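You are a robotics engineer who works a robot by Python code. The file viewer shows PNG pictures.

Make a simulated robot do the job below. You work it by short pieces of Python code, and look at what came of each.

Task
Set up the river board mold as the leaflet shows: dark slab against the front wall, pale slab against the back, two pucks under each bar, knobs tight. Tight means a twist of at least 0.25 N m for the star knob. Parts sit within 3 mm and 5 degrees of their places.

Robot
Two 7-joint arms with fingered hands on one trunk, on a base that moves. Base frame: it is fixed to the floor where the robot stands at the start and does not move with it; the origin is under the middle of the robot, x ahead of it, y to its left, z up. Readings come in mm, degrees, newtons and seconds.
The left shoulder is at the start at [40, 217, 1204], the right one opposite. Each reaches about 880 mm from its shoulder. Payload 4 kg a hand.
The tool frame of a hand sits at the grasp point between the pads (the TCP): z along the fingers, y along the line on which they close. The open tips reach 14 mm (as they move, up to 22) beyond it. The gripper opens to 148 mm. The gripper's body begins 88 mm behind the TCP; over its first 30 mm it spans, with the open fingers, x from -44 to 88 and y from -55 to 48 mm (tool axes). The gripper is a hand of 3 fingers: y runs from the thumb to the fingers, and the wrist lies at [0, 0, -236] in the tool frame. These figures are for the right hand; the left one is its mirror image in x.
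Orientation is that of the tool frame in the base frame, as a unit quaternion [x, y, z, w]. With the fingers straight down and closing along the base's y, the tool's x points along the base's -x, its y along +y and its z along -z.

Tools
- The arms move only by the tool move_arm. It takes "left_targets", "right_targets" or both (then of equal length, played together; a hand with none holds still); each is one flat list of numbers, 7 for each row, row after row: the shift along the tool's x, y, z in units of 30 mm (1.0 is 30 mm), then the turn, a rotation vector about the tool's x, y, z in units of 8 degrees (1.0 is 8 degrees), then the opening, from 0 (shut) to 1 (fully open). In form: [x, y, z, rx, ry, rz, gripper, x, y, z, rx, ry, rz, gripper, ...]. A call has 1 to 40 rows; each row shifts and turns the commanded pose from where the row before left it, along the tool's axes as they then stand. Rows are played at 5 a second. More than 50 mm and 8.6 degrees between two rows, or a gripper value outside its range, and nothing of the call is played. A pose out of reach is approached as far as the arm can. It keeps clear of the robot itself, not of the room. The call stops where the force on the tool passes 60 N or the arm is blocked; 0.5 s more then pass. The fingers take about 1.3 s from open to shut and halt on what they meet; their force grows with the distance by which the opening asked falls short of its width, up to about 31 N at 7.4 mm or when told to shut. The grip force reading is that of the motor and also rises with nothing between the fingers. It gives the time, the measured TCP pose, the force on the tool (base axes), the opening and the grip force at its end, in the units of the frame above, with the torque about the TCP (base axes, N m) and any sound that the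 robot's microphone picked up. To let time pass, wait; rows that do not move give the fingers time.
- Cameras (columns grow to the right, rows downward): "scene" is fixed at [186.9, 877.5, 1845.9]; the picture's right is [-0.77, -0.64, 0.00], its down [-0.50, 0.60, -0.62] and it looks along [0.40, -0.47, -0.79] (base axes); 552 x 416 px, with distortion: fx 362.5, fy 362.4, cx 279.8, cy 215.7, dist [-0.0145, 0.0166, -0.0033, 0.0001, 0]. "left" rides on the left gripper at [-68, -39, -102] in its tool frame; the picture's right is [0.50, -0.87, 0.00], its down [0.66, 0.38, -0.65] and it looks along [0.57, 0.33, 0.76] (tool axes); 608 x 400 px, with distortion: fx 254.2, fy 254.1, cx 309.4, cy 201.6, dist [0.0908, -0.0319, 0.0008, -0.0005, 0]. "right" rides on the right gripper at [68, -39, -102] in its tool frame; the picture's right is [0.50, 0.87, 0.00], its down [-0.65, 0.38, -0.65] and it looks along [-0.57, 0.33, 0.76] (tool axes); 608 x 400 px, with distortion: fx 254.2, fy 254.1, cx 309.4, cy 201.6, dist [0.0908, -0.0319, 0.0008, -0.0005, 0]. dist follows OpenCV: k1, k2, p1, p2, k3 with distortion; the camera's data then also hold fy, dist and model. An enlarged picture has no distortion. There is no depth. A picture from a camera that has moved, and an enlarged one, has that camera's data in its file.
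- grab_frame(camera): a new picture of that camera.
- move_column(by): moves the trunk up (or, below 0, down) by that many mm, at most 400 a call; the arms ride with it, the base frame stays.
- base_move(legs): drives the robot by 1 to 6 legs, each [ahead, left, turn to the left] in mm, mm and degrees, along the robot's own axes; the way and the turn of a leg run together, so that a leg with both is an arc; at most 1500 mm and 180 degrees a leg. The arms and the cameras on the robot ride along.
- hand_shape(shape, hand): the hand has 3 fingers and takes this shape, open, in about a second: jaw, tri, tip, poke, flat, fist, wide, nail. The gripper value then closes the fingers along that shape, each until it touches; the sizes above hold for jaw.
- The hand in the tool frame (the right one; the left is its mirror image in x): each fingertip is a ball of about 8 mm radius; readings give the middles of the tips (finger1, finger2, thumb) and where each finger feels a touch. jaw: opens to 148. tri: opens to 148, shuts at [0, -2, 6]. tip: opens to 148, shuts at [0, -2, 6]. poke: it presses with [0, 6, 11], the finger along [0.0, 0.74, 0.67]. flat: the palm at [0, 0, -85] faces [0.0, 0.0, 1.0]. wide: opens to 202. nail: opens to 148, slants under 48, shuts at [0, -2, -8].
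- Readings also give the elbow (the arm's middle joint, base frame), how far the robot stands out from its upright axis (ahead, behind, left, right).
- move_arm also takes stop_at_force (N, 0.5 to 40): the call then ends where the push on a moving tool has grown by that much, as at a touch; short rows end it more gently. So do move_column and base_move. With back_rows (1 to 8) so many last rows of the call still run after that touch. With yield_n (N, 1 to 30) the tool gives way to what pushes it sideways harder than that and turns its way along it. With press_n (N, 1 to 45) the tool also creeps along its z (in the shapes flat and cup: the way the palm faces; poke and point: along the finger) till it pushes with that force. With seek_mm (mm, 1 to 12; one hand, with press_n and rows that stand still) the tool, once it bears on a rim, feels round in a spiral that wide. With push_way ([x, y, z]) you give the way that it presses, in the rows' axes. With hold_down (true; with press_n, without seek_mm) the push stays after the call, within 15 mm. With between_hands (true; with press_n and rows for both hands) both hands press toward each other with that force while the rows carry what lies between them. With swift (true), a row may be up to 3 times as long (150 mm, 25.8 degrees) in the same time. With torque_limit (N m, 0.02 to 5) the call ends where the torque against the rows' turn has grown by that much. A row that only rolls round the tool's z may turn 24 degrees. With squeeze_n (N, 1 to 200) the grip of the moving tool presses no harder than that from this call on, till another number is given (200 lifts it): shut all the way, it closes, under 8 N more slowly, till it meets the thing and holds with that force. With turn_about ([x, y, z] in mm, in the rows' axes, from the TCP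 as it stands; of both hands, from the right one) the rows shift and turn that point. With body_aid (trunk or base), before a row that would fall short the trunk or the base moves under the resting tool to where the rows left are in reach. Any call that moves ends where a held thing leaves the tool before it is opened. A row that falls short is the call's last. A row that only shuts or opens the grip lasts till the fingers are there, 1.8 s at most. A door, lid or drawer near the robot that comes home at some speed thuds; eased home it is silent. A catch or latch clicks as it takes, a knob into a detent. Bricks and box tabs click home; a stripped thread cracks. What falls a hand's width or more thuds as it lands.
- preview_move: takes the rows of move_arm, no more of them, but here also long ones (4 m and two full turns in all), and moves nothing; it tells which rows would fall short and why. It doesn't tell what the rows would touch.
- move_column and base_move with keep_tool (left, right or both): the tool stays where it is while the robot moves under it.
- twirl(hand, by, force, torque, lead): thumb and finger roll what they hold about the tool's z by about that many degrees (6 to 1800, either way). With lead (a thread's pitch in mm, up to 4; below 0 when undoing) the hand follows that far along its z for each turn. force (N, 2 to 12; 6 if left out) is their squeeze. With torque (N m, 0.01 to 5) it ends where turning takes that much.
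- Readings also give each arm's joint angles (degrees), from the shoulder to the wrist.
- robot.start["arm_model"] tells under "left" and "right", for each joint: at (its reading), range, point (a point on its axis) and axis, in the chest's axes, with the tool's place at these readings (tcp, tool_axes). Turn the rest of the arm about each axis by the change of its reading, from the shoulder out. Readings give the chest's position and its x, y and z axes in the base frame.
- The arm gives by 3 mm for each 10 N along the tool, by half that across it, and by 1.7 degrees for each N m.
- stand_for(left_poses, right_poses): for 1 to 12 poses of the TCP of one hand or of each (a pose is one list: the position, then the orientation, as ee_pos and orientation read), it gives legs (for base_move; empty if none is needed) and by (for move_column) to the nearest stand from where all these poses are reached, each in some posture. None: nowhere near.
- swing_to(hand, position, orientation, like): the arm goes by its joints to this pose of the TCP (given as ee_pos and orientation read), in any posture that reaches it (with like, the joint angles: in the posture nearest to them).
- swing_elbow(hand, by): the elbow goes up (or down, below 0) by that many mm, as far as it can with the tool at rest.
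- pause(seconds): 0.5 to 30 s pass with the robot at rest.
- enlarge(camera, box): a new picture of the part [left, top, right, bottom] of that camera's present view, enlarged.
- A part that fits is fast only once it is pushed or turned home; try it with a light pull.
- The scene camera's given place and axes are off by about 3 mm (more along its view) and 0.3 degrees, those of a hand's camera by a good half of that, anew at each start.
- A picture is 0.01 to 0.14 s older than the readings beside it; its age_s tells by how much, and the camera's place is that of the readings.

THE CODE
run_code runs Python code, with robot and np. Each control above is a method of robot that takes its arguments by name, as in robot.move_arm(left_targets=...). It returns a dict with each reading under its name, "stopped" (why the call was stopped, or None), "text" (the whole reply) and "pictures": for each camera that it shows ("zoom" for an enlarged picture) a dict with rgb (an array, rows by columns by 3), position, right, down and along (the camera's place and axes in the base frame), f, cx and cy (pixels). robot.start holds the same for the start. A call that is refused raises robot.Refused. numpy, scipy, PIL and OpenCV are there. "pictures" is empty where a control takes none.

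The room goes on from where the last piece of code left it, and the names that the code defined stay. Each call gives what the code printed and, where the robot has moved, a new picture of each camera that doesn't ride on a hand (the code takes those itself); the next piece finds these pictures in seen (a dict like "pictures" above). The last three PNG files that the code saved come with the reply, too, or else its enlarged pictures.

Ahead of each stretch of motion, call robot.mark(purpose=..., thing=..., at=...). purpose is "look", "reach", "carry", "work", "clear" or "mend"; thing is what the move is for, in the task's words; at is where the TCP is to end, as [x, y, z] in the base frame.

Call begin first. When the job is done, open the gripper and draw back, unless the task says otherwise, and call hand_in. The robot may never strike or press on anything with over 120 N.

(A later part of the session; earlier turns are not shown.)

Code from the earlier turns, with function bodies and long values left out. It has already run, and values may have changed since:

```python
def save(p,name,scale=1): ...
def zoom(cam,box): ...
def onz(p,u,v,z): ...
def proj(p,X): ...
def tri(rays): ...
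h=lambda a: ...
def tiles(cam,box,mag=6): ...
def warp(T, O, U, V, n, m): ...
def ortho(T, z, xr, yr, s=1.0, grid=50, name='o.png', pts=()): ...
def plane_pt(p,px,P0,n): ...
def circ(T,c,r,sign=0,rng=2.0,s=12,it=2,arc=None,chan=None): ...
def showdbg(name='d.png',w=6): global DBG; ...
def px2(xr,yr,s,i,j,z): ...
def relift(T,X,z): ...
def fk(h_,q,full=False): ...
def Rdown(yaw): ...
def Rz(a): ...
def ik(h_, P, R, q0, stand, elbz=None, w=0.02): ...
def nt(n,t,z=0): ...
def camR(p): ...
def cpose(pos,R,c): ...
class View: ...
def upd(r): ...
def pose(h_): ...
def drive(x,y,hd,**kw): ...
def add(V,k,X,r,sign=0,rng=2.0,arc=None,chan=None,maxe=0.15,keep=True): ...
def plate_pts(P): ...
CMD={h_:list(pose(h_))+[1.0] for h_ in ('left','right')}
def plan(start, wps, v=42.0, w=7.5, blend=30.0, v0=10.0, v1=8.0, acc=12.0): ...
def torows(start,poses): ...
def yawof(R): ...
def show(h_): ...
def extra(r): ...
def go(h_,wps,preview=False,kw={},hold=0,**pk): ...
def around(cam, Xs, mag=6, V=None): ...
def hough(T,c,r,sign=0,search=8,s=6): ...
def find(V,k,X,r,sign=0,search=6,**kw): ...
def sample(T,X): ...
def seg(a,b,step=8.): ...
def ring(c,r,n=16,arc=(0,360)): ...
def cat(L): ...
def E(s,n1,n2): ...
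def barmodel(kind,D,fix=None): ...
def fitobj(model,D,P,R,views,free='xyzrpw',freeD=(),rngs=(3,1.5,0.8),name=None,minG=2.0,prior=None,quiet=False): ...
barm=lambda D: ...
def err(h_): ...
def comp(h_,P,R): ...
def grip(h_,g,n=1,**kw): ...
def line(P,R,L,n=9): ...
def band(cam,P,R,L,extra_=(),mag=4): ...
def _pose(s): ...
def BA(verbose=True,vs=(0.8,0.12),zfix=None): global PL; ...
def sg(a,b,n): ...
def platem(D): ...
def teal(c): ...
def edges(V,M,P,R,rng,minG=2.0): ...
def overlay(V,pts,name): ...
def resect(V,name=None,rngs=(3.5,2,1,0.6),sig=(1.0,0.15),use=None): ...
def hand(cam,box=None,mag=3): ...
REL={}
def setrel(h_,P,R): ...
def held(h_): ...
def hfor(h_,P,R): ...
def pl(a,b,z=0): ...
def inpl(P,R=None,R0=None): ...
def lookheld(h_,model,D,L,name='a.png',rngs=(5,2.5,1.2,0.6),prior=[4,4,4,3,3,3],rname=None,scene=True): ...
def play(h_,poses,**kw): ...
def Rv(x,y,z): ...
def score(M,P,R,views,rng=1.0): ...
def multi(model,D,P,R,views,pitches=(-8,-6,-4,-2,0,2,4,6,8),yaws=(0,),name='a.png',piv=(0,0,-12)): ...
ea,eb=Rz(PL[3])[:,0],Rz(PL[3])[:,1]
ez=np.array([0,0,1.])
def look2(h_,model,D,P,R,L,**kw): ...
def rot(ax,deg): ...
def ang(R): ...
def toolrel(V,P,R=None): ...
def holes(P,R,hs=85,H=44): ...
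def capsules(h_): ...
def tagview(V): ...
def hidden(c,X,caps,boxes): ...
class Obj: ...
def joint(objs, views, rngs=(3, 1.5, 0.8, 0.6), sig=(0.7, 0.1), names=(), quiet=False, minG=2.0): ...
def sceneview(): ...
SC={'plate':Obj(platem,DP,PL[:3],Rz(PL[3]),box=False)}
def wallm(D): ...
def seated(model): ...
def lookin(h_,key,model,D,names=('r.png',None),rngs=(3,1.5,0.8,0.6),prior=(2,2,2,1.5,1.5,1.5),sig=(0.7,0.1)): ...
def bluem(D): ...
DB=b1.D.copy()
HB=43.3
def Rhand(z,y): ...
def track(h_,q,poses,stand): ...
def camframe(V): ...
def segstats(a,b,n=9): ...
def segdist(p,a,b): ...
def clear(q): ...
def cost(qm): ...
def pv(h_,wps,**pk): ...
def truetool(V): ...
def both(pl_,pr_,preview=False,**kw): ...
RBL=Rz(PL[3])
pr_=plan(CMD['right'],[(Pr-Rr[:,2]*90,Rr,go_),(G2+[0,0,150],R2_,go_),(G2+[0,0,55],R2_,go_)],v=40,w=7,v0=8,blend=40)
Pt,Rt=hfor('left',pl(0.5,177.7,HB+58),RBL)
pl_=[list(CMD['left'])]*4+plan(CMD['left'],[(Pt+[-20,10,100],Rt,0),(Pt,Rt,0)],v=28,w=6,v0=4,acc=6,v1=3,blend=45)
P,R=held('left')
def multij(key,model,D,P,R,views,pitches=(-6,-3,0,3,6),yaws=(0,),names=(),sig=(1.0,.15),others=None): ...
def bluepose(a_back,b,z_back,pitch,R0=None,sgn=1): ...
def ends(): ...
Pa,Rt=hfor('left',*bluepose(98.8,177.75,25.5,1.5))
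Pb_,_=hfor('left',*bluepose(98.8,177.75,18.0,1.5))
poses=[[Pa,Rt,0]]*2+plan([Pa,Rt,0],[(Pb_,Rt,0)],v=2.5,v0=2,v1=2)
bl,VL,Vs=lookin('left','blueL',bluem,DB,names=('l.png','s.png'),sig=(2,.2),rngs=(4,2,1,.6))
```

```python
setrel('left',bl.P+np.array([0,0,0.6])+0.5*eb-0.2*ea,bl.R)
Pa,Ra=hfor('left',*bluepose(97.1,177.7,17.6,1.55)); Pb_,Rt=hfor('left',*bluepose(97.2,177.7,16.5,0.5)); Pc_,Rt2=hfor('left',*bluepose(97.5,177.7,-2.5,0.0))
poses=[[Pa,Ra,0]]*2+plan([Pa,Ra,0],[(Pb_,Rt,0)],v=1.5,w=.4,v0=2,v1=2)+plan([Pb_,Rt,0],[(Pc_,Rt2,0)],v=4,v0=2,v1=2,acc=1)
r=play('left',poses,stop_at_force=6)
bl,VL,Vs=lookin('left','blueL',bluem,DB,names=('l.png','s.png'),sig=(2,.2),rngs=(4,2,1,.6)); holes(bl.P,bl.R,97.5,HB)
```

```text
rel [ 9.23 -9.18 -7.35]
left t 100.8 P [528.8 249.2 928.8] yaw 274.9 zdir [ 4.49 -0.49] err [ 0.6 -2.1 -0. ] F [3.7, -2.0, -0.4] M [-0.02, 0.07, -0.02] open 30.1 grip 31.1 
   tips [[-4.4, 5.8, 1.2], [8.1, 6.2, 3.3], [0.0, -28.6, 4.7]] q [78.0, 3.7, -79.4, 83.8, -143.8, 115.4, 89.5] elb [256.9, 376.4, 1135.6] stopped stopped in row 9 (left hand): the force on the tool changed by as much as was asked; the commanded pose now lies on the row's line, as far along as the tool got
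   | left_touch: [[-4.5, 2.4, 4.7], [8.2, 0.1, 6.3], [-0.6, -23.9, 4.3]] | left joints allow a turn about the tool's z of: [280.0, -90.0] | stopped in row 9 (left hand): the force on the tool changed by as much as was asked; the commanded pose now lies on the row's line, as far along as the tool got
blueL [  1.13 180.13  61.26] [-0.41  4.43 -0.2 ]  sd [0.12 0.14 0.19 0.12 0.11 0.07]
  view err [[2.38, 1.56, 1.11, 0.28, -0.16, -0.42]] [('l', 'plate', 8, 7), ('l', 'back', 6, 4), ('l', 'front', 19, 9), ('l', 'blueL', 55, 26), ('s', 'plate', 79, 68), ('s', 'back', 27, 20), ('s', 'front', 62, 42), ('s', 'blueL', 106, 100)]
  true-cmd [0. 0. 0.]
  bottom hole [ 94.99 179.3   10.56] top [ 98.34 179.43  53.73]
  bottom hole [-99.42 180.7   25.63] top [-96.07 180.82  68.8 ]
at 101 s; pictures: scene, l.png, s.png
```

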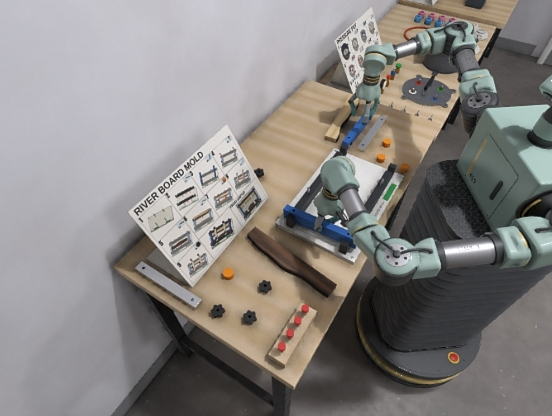

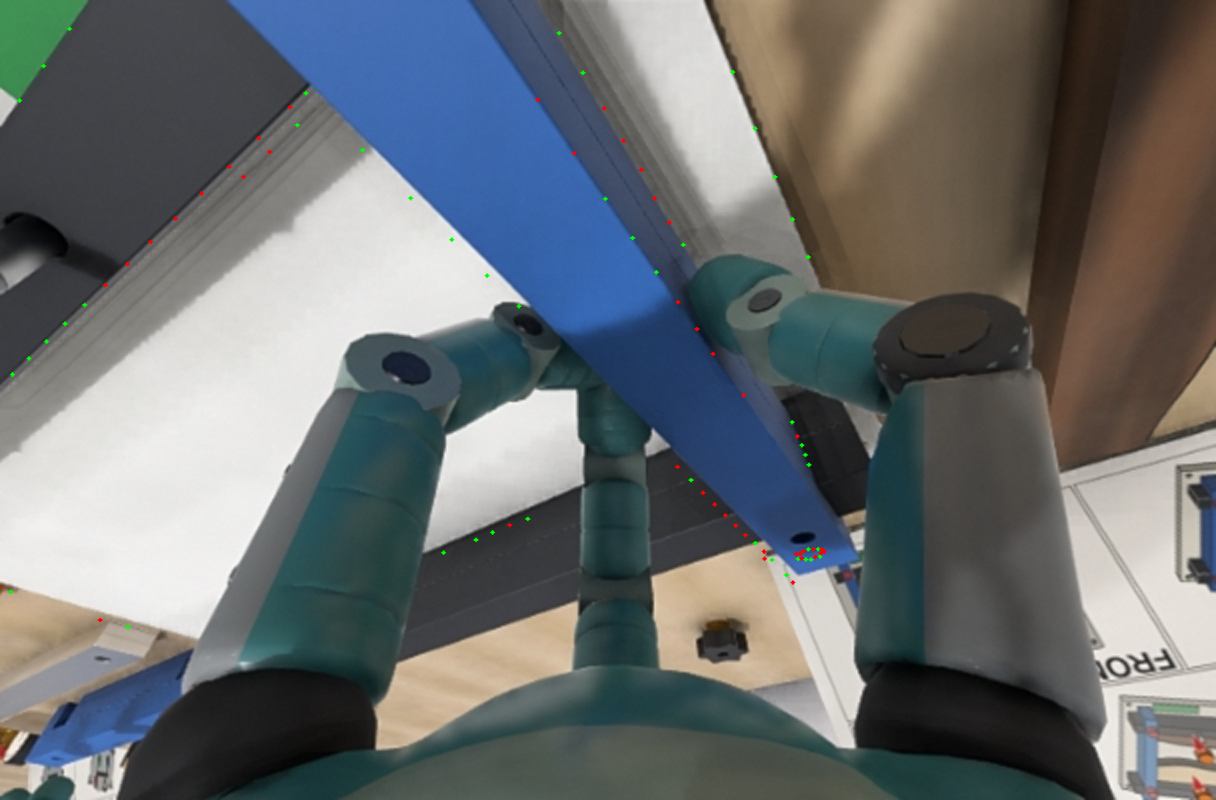

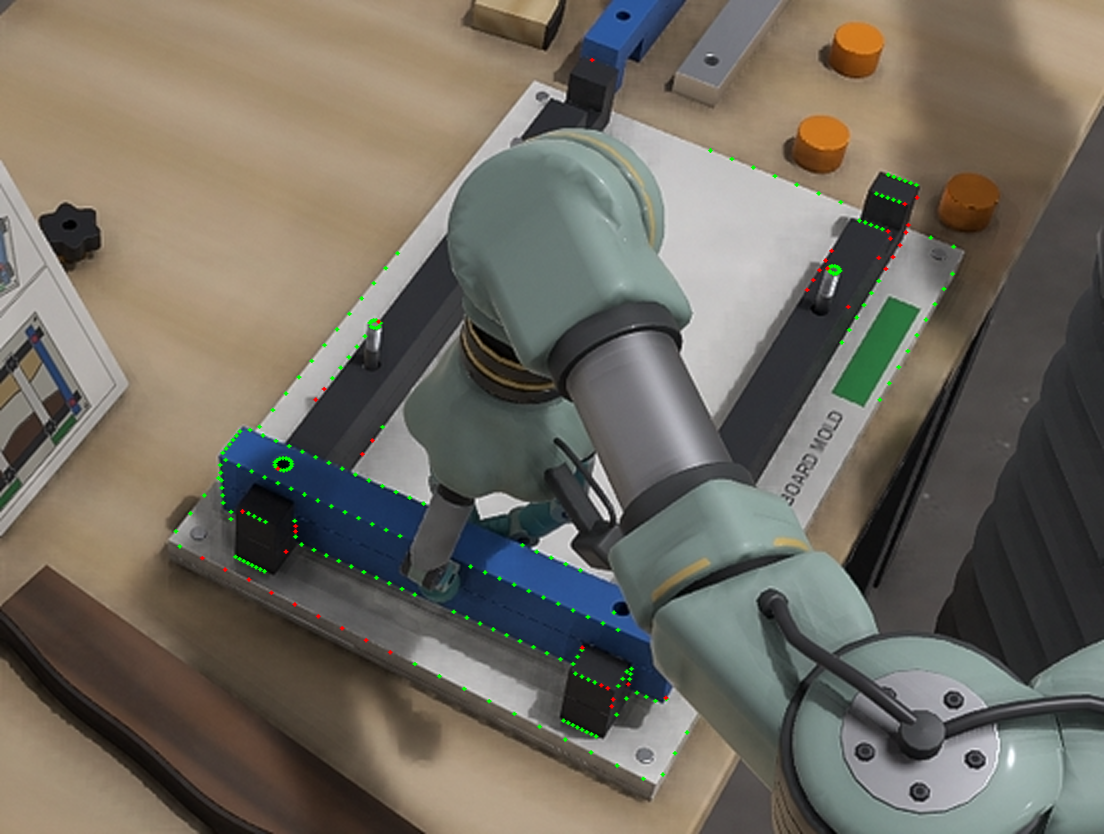

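```python
for k in('front','back'): SC[k].free='xyw'; SC[k].prior=np.array([1.5,1,1,1,1,.8])
joint({k:SC[k] for k in('front','back')}|{'b':Obj(bluem,DB,bl.P,bl.R)},[Vs],rngs=(4,2.5,1.2,.6)); ends()
# the blue wall against the hand camera alone, then all together
P,R=bluepose(96.4,177.8,6.6,4.4); VL.err=np.array([1,3.2,-1.,0,0,0]); VL.fixed=True
best=[]
for dz in(-2,0,2):
  for da in(-2,0,2):
    o=Obj(bluem,DB,P+dz*ez+da*ea,R,'xyzrpw',prior=[4,4,4,1,2,1]); joint(dict(b=o),[VL],rngs=(4,2,1,.6),quiet=True); best.append((score(bluem(DB),o.P,o.R,[VL],.6),o))
print([round(b[0]) for b in best]); o=max(best,key=lambda x:x[0])[1]; holes(o.P,o.R,97.5,HB)
VL.fixed=False; o.prior=np.array([3,3,3,2,2,2.])
joint(dict(SC,blueL=o),[VL,Vs],rngs=(2.5,1.5,.8,.6),sig=(2,.2),names=('l.png','s.png')); bl=o; holes(bl.P,bl.R,97.5,HB); ends()
save(zoom('scene',[335,222,365,252]),'a.png',2)
```

```text
front [-97.52   0.13  43.4 ] [90.19  0.    0.  ]  sd [0.09 0.06 0.02]
back [97.36  0.37 43.4 ] [90.43  0.    0.  ]  sd [0.1  0.17 0.06]
  view err [] [('s', 'front', 85, 66), ('s', 'back', 56, 45), ('s', 'b', 106, 102)]
front notches [-98.09 177.63  43.4 ] [ -96.94 -177.37   43.4 ]
back notches [ 96.04 177.86  43.4 ] [  98.67 -177.13   43.4 ]
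[65, 89, 89, 89, 89, 89, 89, 89, 89]
  bottom hole [ 95.47 177.94   7.83] top [ 98.59 177.83  51.01]
  bottom hole [-99.02 178.28  21.88] top [-95.9  178.17  65.07]
back [97.31  0.35 43.4 ] [90.4  0.   0. ]  sd [0.08 0.14 0.05]
front [-97.57   0.16  43.4 ] [90.19  0.    0.  ]  sd [0.08 0.06 0.02]
blueL [  1.5  178.71  59.29] [-0.08  4.   -0.02]  sd [0.12 0.11 0.15 0.09 0.09 0.06]
  view err [[1.91, 3.81, -1.56, -0.12, 0.01, -0.01]] [('l', 'plate', 10, 10), ('l', 'back', 38, 38), ('l', 'front', 17, 17), ('l', 'blueL', 70, 68), ('s', 'plate', 79, 68), ('s', 'back', 61, 52), ('s', 'front', 90, 69), ('s', 'blueL', 101, 96)]
  bottom hole [ 95.75 178.56   9.29] top [ 98.77 178.56  52.49]
  bottom hole [-98.78 178.84  22.89] top [-95.76 178.85  66.08]
front notches [-98.18 177.66  43.4 ] [ -96.97 -177.33   43.4 ]
back notches [ 96.06 177.85  43.4 ] [  98.56 -177.14   43.4 ]
at 101 s; pictures: l.png, s.png, a.png
```

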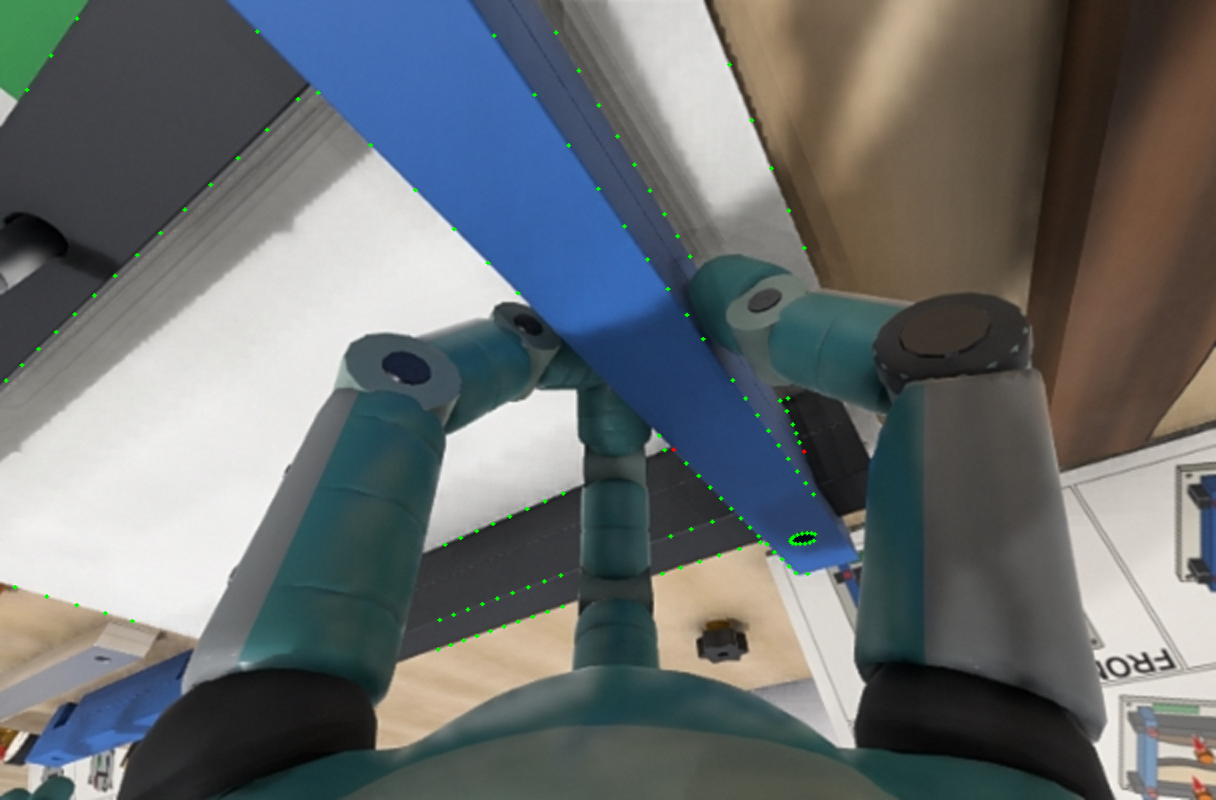

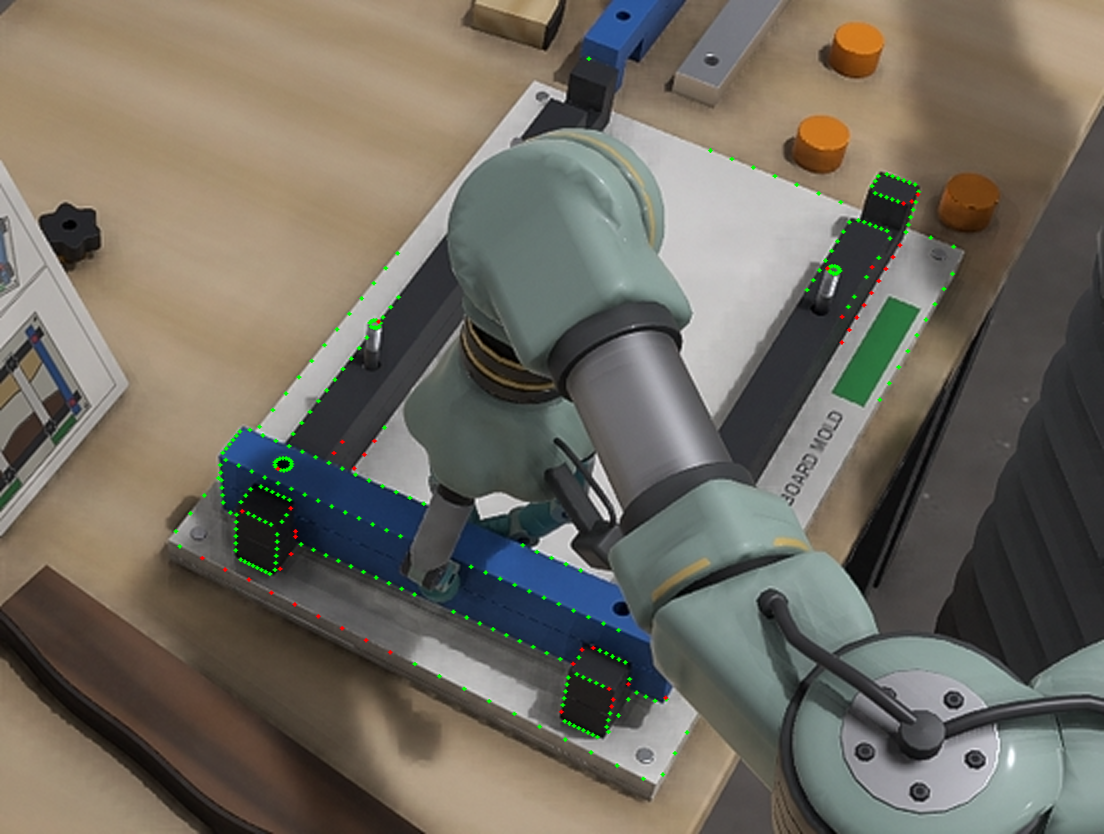

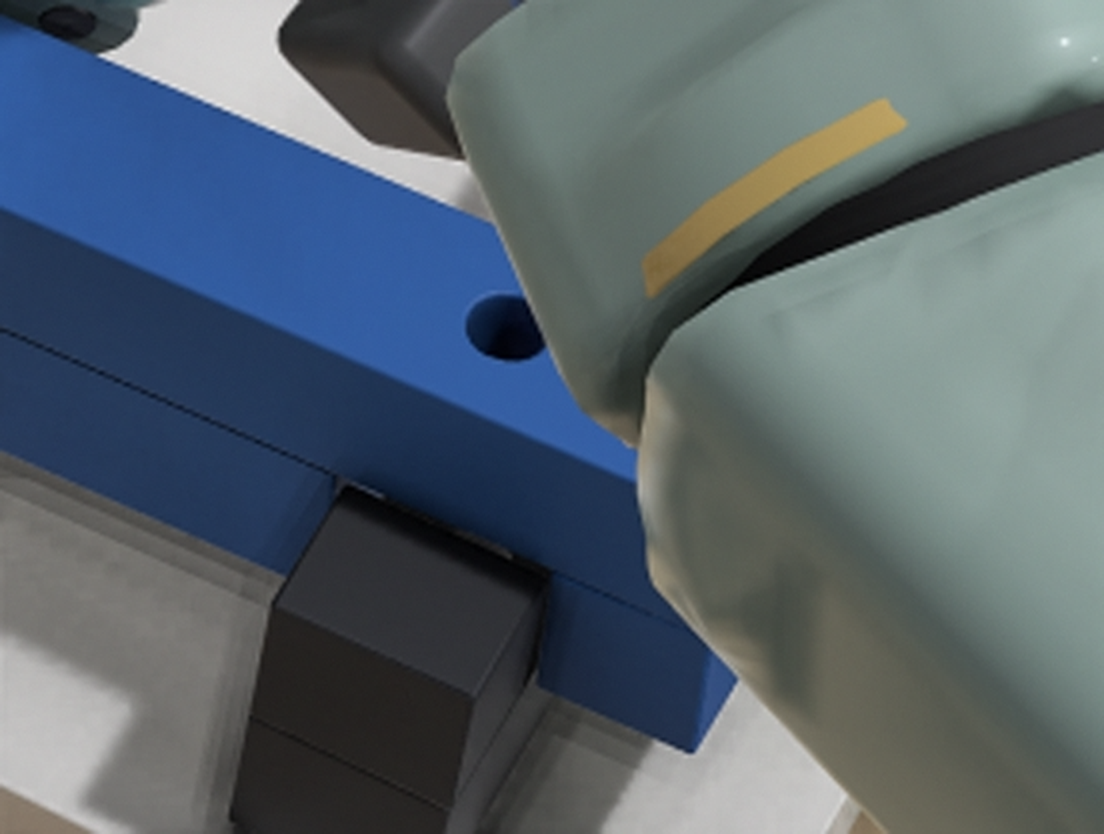

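```python
robot.mark(purpose='mend',thing='blue end wall',at=Pc_.tolist())
for k in('front','back'): SC[k].prior=np.array([1,.6,1,1,1,.5])
Pc,Rc=CMD['left'][:2]; d=2.0*ea-1.2*eb
poses=[[Pc+d*t+ez*0.3*t,Rc,0] for t in(.35,.7,1,1,1)]
r=play('left',poses)
VL=tagview(hand('left')); Vs=sceneview(); VL.err=np.array([1,3.2,-1.,0,0,0])
def lookblue(key,P,R,V,Vs,pitches,e0):
    best=[]; V.fixed=True; V.err=np.array(e0,float)
    for a in pitches:
        R2=R@Rv(0,a,0); piv=np.array([0,0,-12.]); o=Obj(bluem,DB,P+R@piv-R2@piv,R2,'xyzrpw',prior=[4,4,4,1,3,1])
        joint(dict(b=o),[V,Vs],rngs=(5,2.5,1.2),quiet=True); best.append((score(bluem(DB),o.P,o.R,[V,Vs]),o))
    print([round(b[0]) for b in best]); o=max(best,key=lambda x:x[0])[1]; V.fixed=False; o.prior=np.array([3,3,3,2,2,2.])
    joint(dict(SC,**{key:o}),[V,Vs],rngs=(2.5,1.5,.8,.6),sig=(2,.2),names=('l.png','s.png')); holes(o.P,o.R,97.5,HB); ends(); return o
bl=lookblue('blueL',bl.P+d*.5,bl.R,VL,Vs,(0,-2,-4),[1.3,3.4,-1.2,0,0,0])
```

```text
left t 102.5 P [529.  248.7 928.8] yaw 275.14 zdir [ 4.26 -0.38] err [-1.3 -1.7 -0.3] F [1.5, 1.9, -0.2] M [-0.03, 0.06, -0.06] open 30.6 grip 31.1 
   tips [[-4.4, 5.8, 1.2], [8.1, 6.2, 3.3], [0.0, -28.6, 4.7]] q [78.0, 3.4, -79.5, 83.5, -143.8, 115.5, 89.7] elb [259.8, 374.1, 1135.2] stopped None
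   | left_mean force: [1.17, 1.8, -0.03] | left_touch: [[-4.3, 1.9, 5.1], [6.8, 1.1, 5.0], [0.2, -23.4, 5.1]] | right_mean force: [0.0, 0.13, -0.13] | left joints allow a turn about the tool's z of: [280.0, -90.0]
[206, 206, 206]
back [97.33  0.36 43.4 ] [90.41  0.    0.  ]  sd [0.08 0.15 0.05]
front [-97.58   0.06  43.4 ] [90.2  0.   0. ]  sd [0.07 0.06 0.02]
blueL [  1.54 178.48  59.35] [-0.07  4.02  0.1 ]  sd [0.11 0.11 0.15 0.09 0.09 0.06]
  view err [[1.83, 3.22, -2.58, -0.11, 0.06, 0.09]] [('l', 'plate', 11, 11), ('l', 'back', 36, 36), ('l', 'front', 16, 15), ('l', 'blueL', 66, 65), ('s', 'plate', 78, 67), ('s', 'back', 58, 49), ('s', 'front', 88, 68), ('s', 'blueL', 103, 94)]
  bottom hole [ 95.77 178.44   9.32] top [ 98.8  178.36  52.52]
  bottom hole [-98.75 178.68  23.  ] top [-95.72 178.6   66.19]
front notches [-98.21 177.56  43.4 ] [ -96.96 -177.44   43.4 ]
back notches [ 96.05 177.85  43.4 ] [  98.62 -177.14   43.4 ]
at 102 s; pictures: scene, l.png, s.png
```

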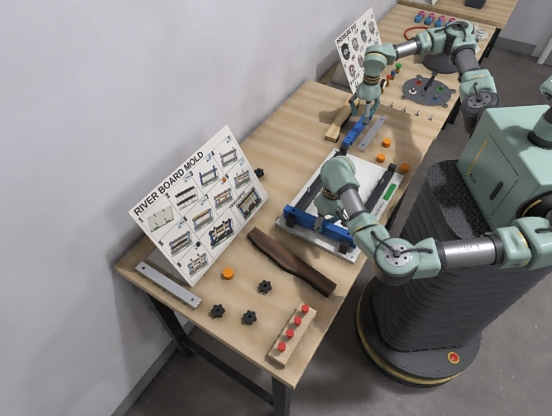

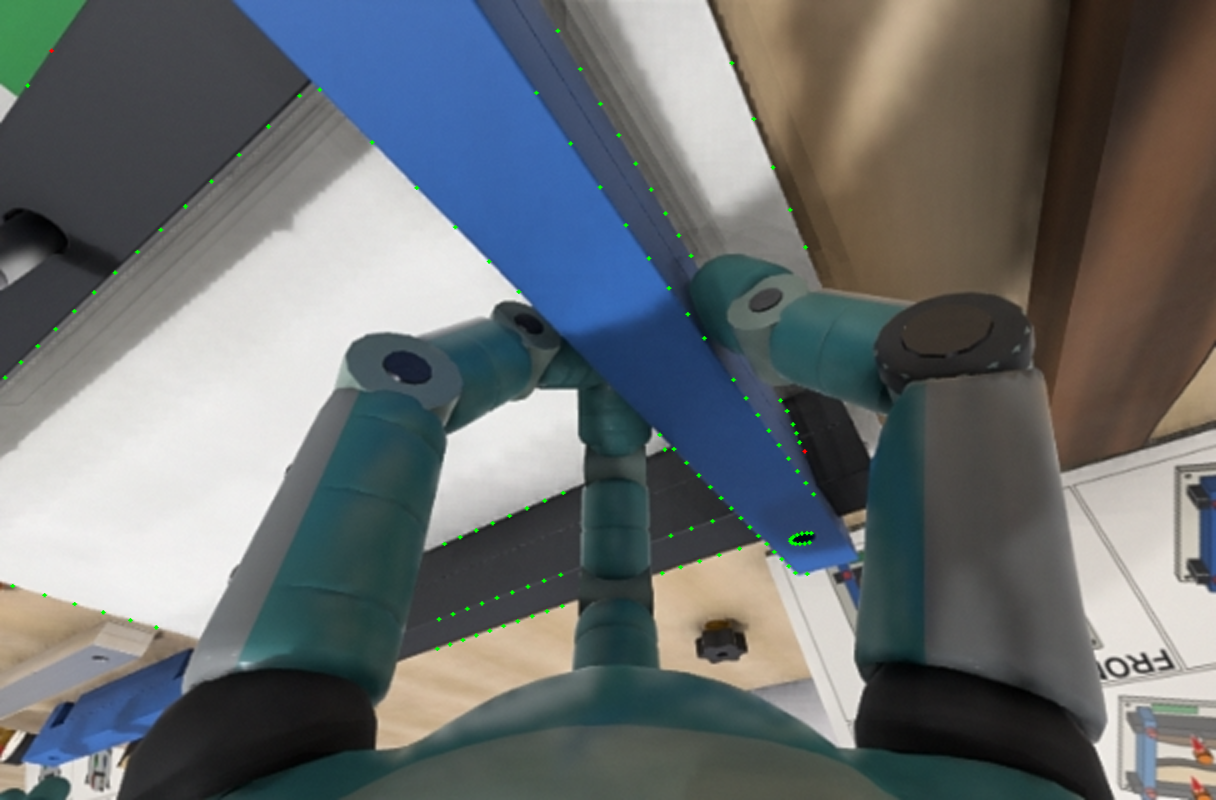

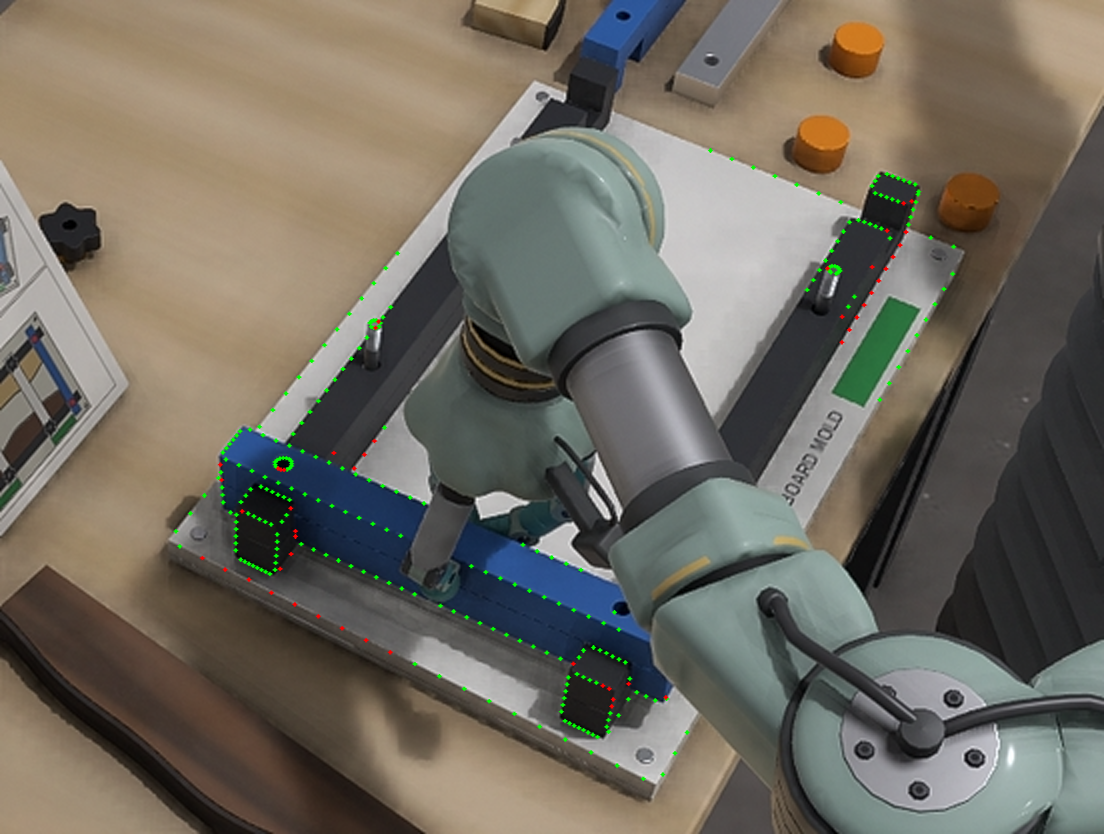

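```python
Pc,Rc=CMD['left'][:2]; d=3.2*ea
poses=[[Pc+d*t,Rc,0] for t in(.35,.7,1,1,1)]
r=play('left',poses)
VL=tagview(hand('left')); Vs=sceneview()
bl=lookblue('blueL',bl.P+d*.5,bl.R,VL,Vs,(0,-2,-4),[1.3,3.4,-1.2,0,0,0])
```

```text
left t 104.1 P [531.6 248.5 928.4] yaw 275.25 zdir [ 4.37 -0.37] err [-1.9 -2.3 -0.7] F [-1.2, -0.3, -0.1] M [-0.02, 0.08, 0.02] open 30.3 grip 31.0 
   tips [[-5.0, 6.0, 2.3], [8.1, 6.2, 3.3], [0.0, -28.6, 4.7]] q [78.0, 2.9, -79.4, 82.4, -143.7, 115.2, 89.3] elb [259.2, 372.5, 1134.3] stopped None
   | left_mean force: [-2.23, 0.06, -0.09] | left_touch: [[-3.8, 2.1, 4.6], [7.4, 0.6, 4.9], [0.1, -24.3, 5.3]] | right_mean force: [0.11, -0.01, -0.11] | left joints allow a turn about the tool's z of: [280.0, -90.0]
[209, 208, 209]
back [98.05 -0.33 43.4 ] [89.8  0.   0. ]  sd [0.09 0.14 0.05]
front [-97.86   0.07  43.4 ] [90.19  0.    0.  ]  sd [0.07 0.05 0.02]
blueL [  3.87 177.2   59.18] [-0.16  3.43  0.12]  sd [0.09 0.12 0.16 0.09 0.08 0.05]
  view err [[0.92, 2.95, -2.39, 0.02, -0.06, -0.01]] [('l', 'plate', 10, 10), ('l', 'back', 36, 34), ('l', 'front', 29, 24), ('l', 'blueL', 69, 68), ('s', 'plate', 77, 67), ('s', 'back', 57, 51), ('s', 'front', 90, 87), ('s', 'blueL', 112, 107)]
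  bottom hole [ 98.61 177.03  10.13] top [101.19 176.93  53.35]
  bottom hole [-96.04 177.56  21.79] top [-93.46 177.46  65.01]
front notches [-98.44 177.57  43.4 ] [ -97.29 -177.43   43.4 ]
back notches [ 98.67 177.17  43.4 ] [  97.42 -177.83   43.4 ]
at 104 s; pictures: scene, l.png, s.png
```

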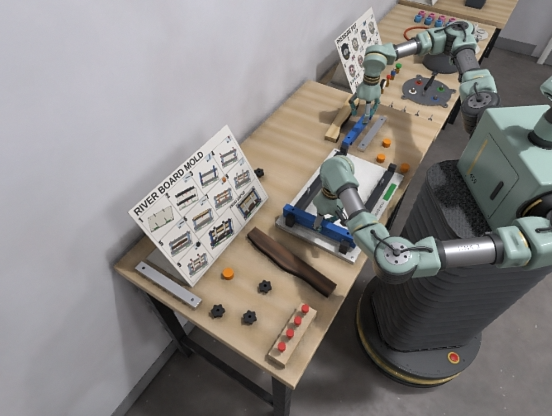

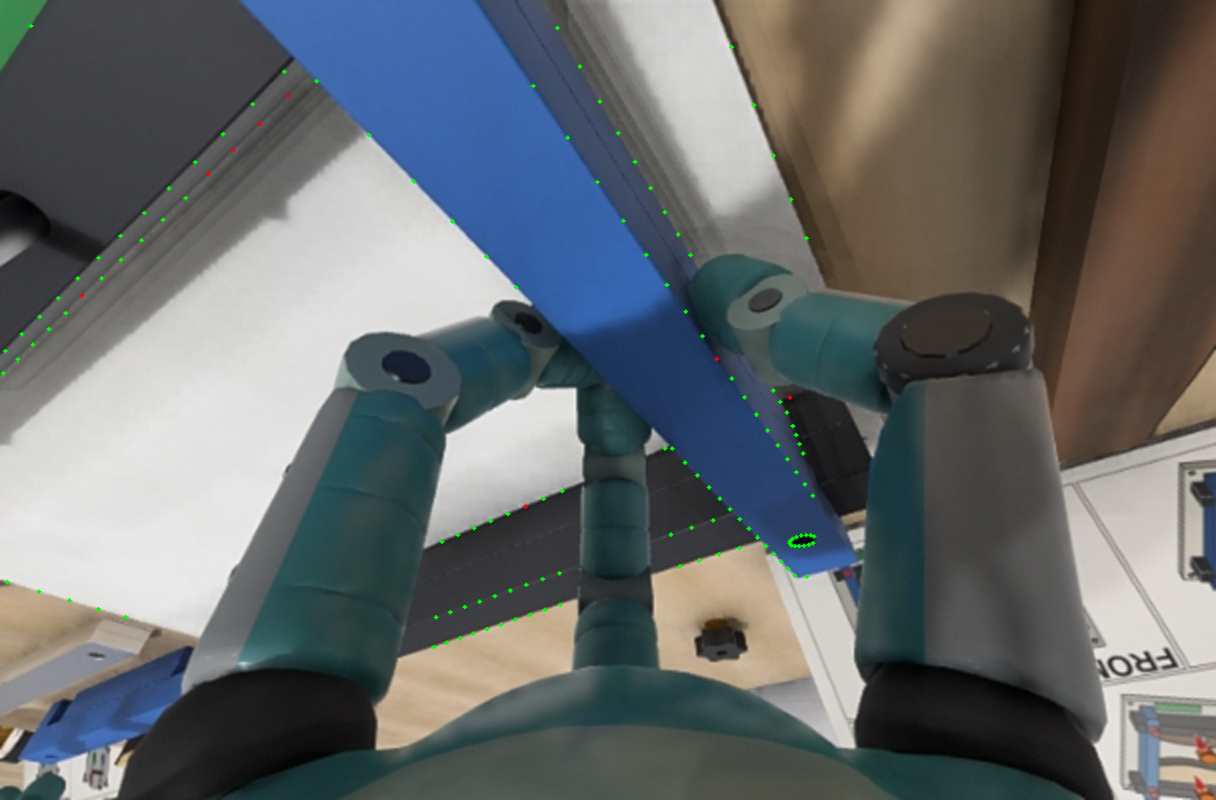

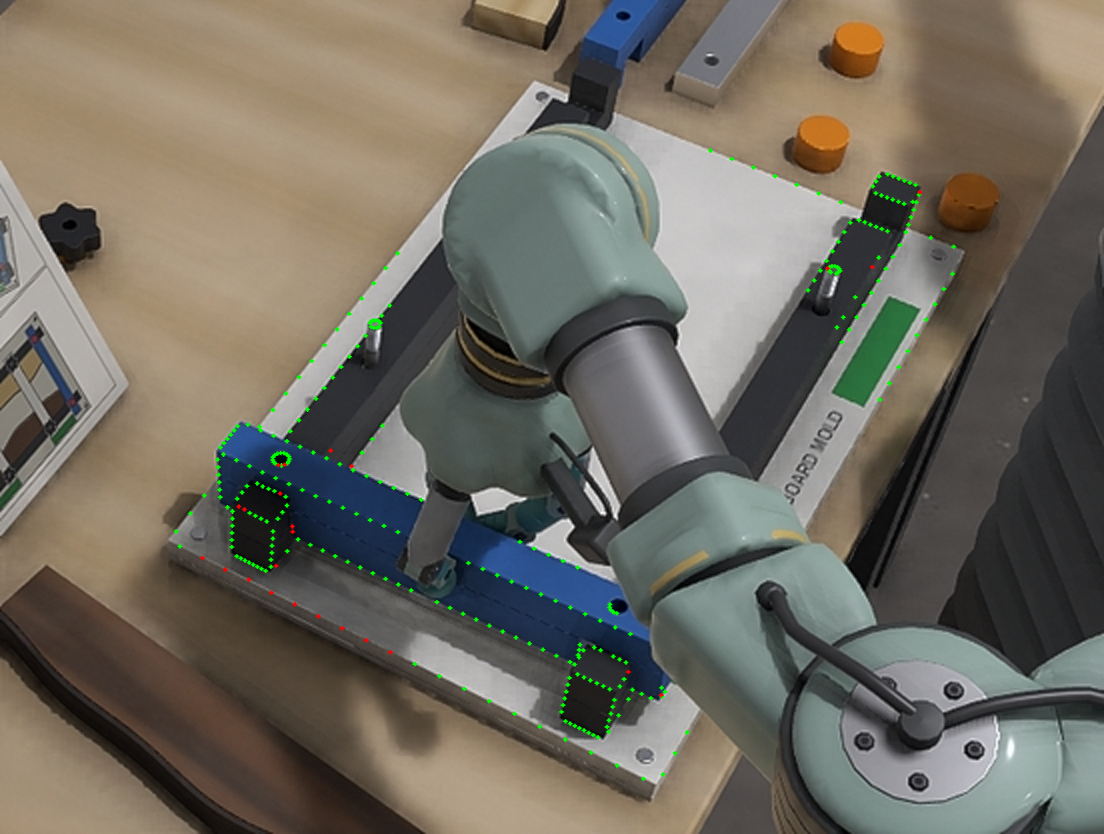

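```python
Pc,Rc=CMD['left'][:2]; d=-4.6*ea+0.3*eb-1.2*ez
poses=[[Pc+d*t,Rc,0] for t in(.3,.5,.62,.72,.82,.91,1,1,1)]
r=play('left',poses)
VL=tagview(hand('left')); Vs=sceneview()
bl=lookblue('blueL',bl.P+d*.5,bl.R,VL,Vs,(0,-1.7,-3.4),[1.3,3.4,-1.8,0,0,0])
```

```text
left t 106.6 P [528.1 247.5 926. ] yaw 275.13 zdir [ 4.37 -0.38] err [-0.8 -3.  -1.9] F [1.5, 0.4, 0.2] M [-0.09, 0.02, -0.04] open 29.9 grip 31.1 
   tips [[-4.2, 5.4, 3.4], [8.1, 6.2, 3.3], [0.0, -28.6, 4.7]] q [77.8, 3.6, -79.5, 83.9, -143.9, 115.2, 89.9] elb [259.3, 376.1, 1131.2] stopped None
   | left_mean force: [2.24, 0.34, 0.04] | left_touch: [[-4.7, 2.1, 4.4], [7.4, 1.2, 5.5], [0.0, -24.0, 4.9]] | right_mean force: [0.09, -0.27, -0.36] | left joints allow a turn about the tool's z of: [280.0, -90.0]
[203, 203, 203]
back [97.06 -0.47 43.4 ] [90.21  0.    0.  ]  sd [0.08 0.13 0.05]
front [-97.89   0.1   43.4 ] [90.19  0.    0.  ]  sd [0.07 0.05 0.02]
blueL [  0.7  177.42  57.68] [-0.24  2.69 -0.09]  sd [0.12 0.11 0.16 0.09 0.1  0.07]
  view err [[1.95, 4.16, -1.17, -0.05, -0.02, 0.05]] [('l', 'plate', 10, 10), ('l', 'back', 36, 35), ('l', 'front', 20, 18), ('l', 'blueL', 59, 59), ('s', 'plate', 79, 68), ('s', 'back', 63, 58), ('s', 'front', 93, 84), ('s', 'blueL', 101, 97)]
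  bottom hole [ 96.05 176.96   9.84] top [ 98.09 177.02  53.09]
  bottom hole [-98.73 177.77  19.01] top [-96.69 177.83  62.26]
front notches [-98.49 177.6   43.4 ] [ -97.29 -177.4    43.4 ]
back notches [ 96.41 177.03  43.4 ] [  97.7  -177.97   43.4 ]
at 107 s; pictures: scene, l.png, s.png
```

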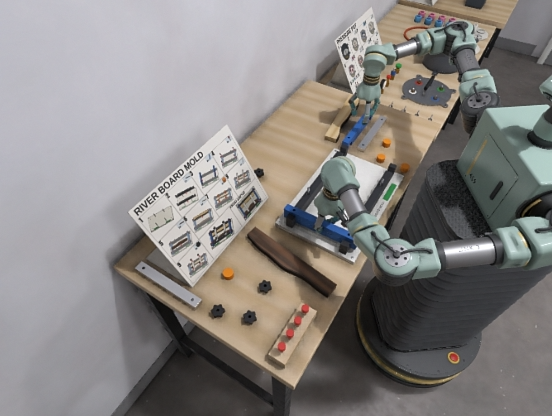

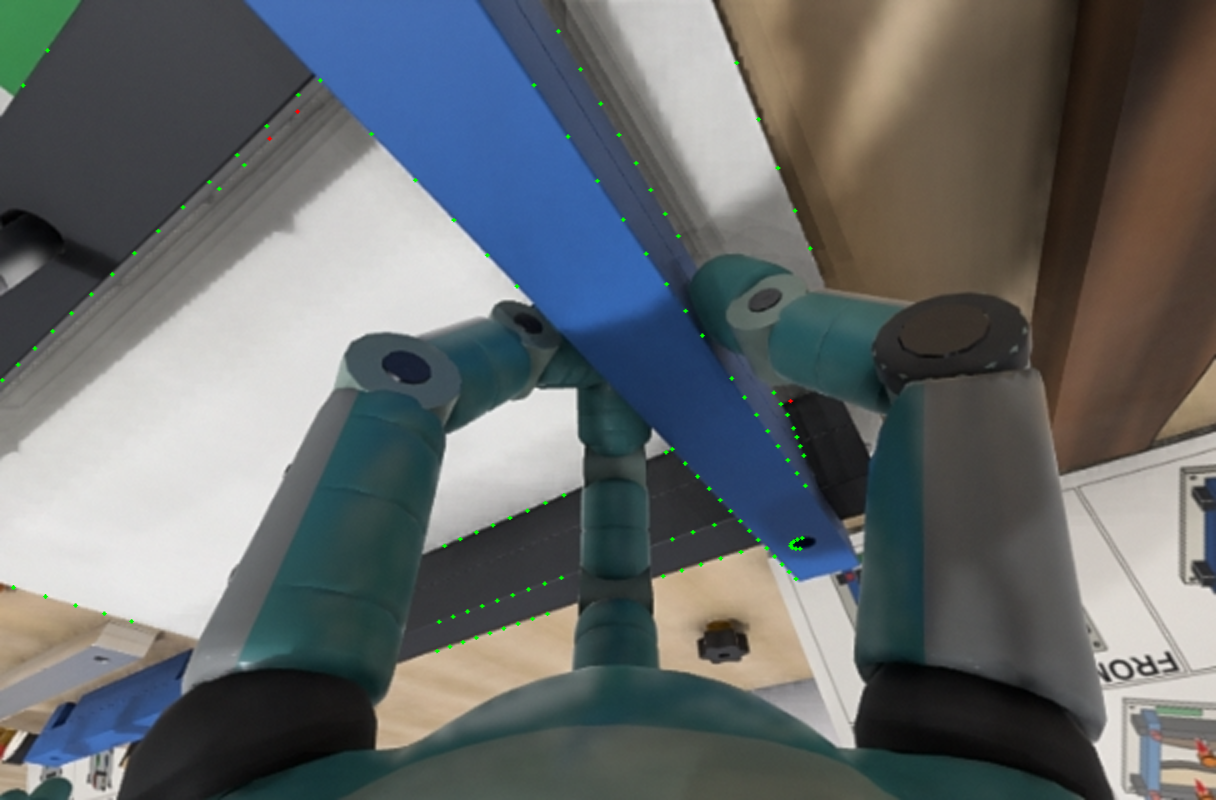

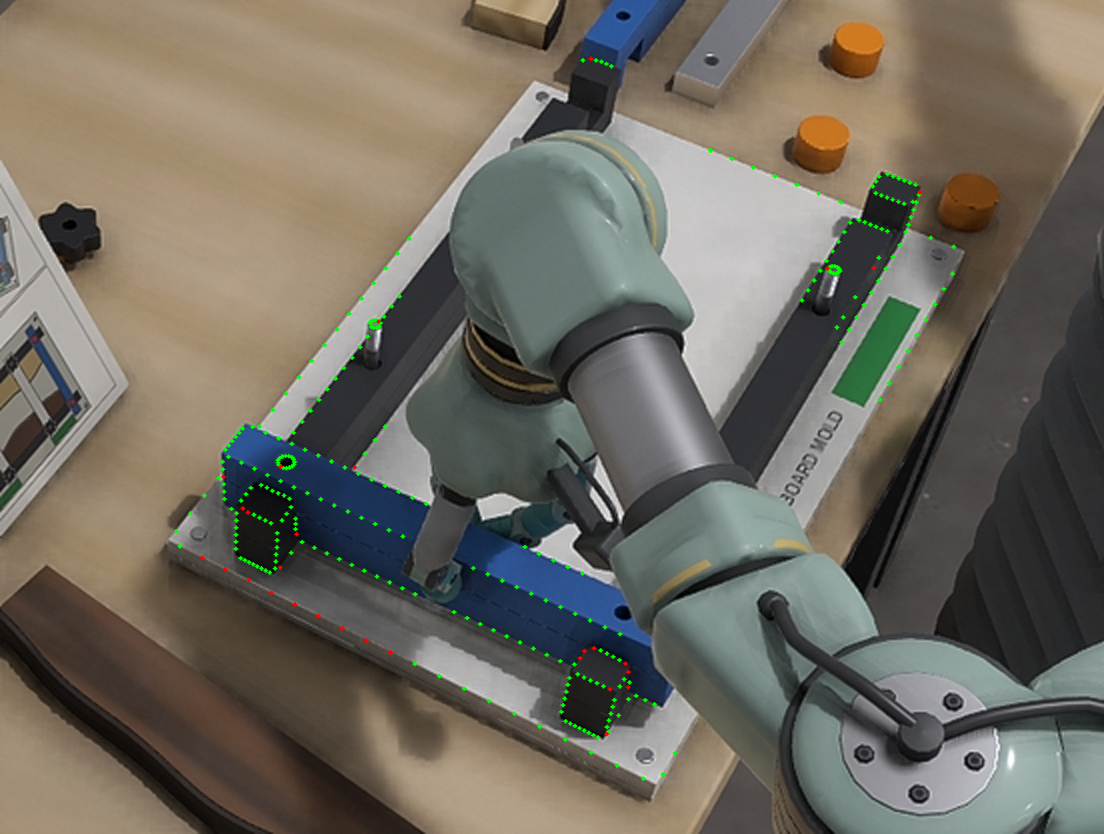

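```python
robot.mark(purpose='carry',thing='blue end wall',at=Pc_.tolist())
Pc,Rc=CMD['left'][:2]
poses=plan([Pc,Rc,0],[(Pc+2.2*ea-3*ez,Rc,0),(Pc+3.8*ea-10*ez,Rc,0),(Pc+3.8*ea-20*ez,Rc,0)],v=3,v0=2,v1=2,blend=1)
r=play('left',poses,stop_at_force=9)
VL=tagview(hand('left')); Vs=sceneview()
bl=lookblue('blueL',pl(0,177.5,HB),RBL,VL,Vs,(0,1),[1.3,3.4,-1.8,0,0,0])
```

```text
left t 109.1 P [531.9 247.6 913. ] yaw 275.24 zdir [ 4.38 -0.49] err [-0.8 -3.4  0. ] F [-4.1, -1.4, 1.0] M [0.01, -0.04, 0.05] open 30.3 grip 30.6 
   tips [[-5.0, 5.7, 3.1], [7.9, 6.2, 1.8], [0.0, -28.6, 4.7]] q [77.0, 3.1, -81.2, 82.0, -142.8, 112.2, 90.8] elb [261.1, 371.0, 1127.0] stopped stopped in row 8 (left hand): the force on the tool changed by as much as was asked; the commanded pose now lies on the row's line, as far along as the tool got
   | left_touch: [[-4.0, 1.4, 5.1], [7.3, 1.2, 6.1], [0.8, -24.0, 5.1]] | left joints allow a turn about the tool's z of: [280.0, -90.0] | stopped in row 8 (left hand): the force on the tool changed by as much as was asked; the commanded pose now lies on the row's line, as far along as the tool got
[188, 189]
back [97.74 -0.09 43.4 ] [89.54  0.    0.  ]  sd [0.08 0.07 0.02]
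front [-97.44   0.25  43.4 ] [89.6  0.   0. ]  sd [0.08 0.06 0.02]
blueL [  2.07 177.59  43.49] [-0.43 -0.04  0.1 ]  sd [0.08 0.1  0.15 0.09 0.08 0.06]
  view err [[1.42, 4.28, -1.32, -0.07, -0.09, 0.01]] [('l', 'plate', 10, 10), ('l', 'back', 41, 41), ('l', 'front', 17, 12), ('l', 'blueL', 62, 61), ('s', 'plate', 79, 69), ('s', 'back', 79, 53), ('s', 'front', 91, 71), ('s', 'blueL', 119, 112)]
  bottom hole [ 99.6  176.95   0.26] top [ 99.57 176.87  43.56]
  bottom hole [-95.4  178.4    0.13] top [-95.43 178.32  43.43]
front notches [-96.2  177.74  43.4 ] [ -98.67 -177.25   43.4 ]
back notches [ 99.18 177.41  43.4 ] [  96.31 -177.58   43.4 ]
at 109 s; pictures: scene, l.png, s.png
```

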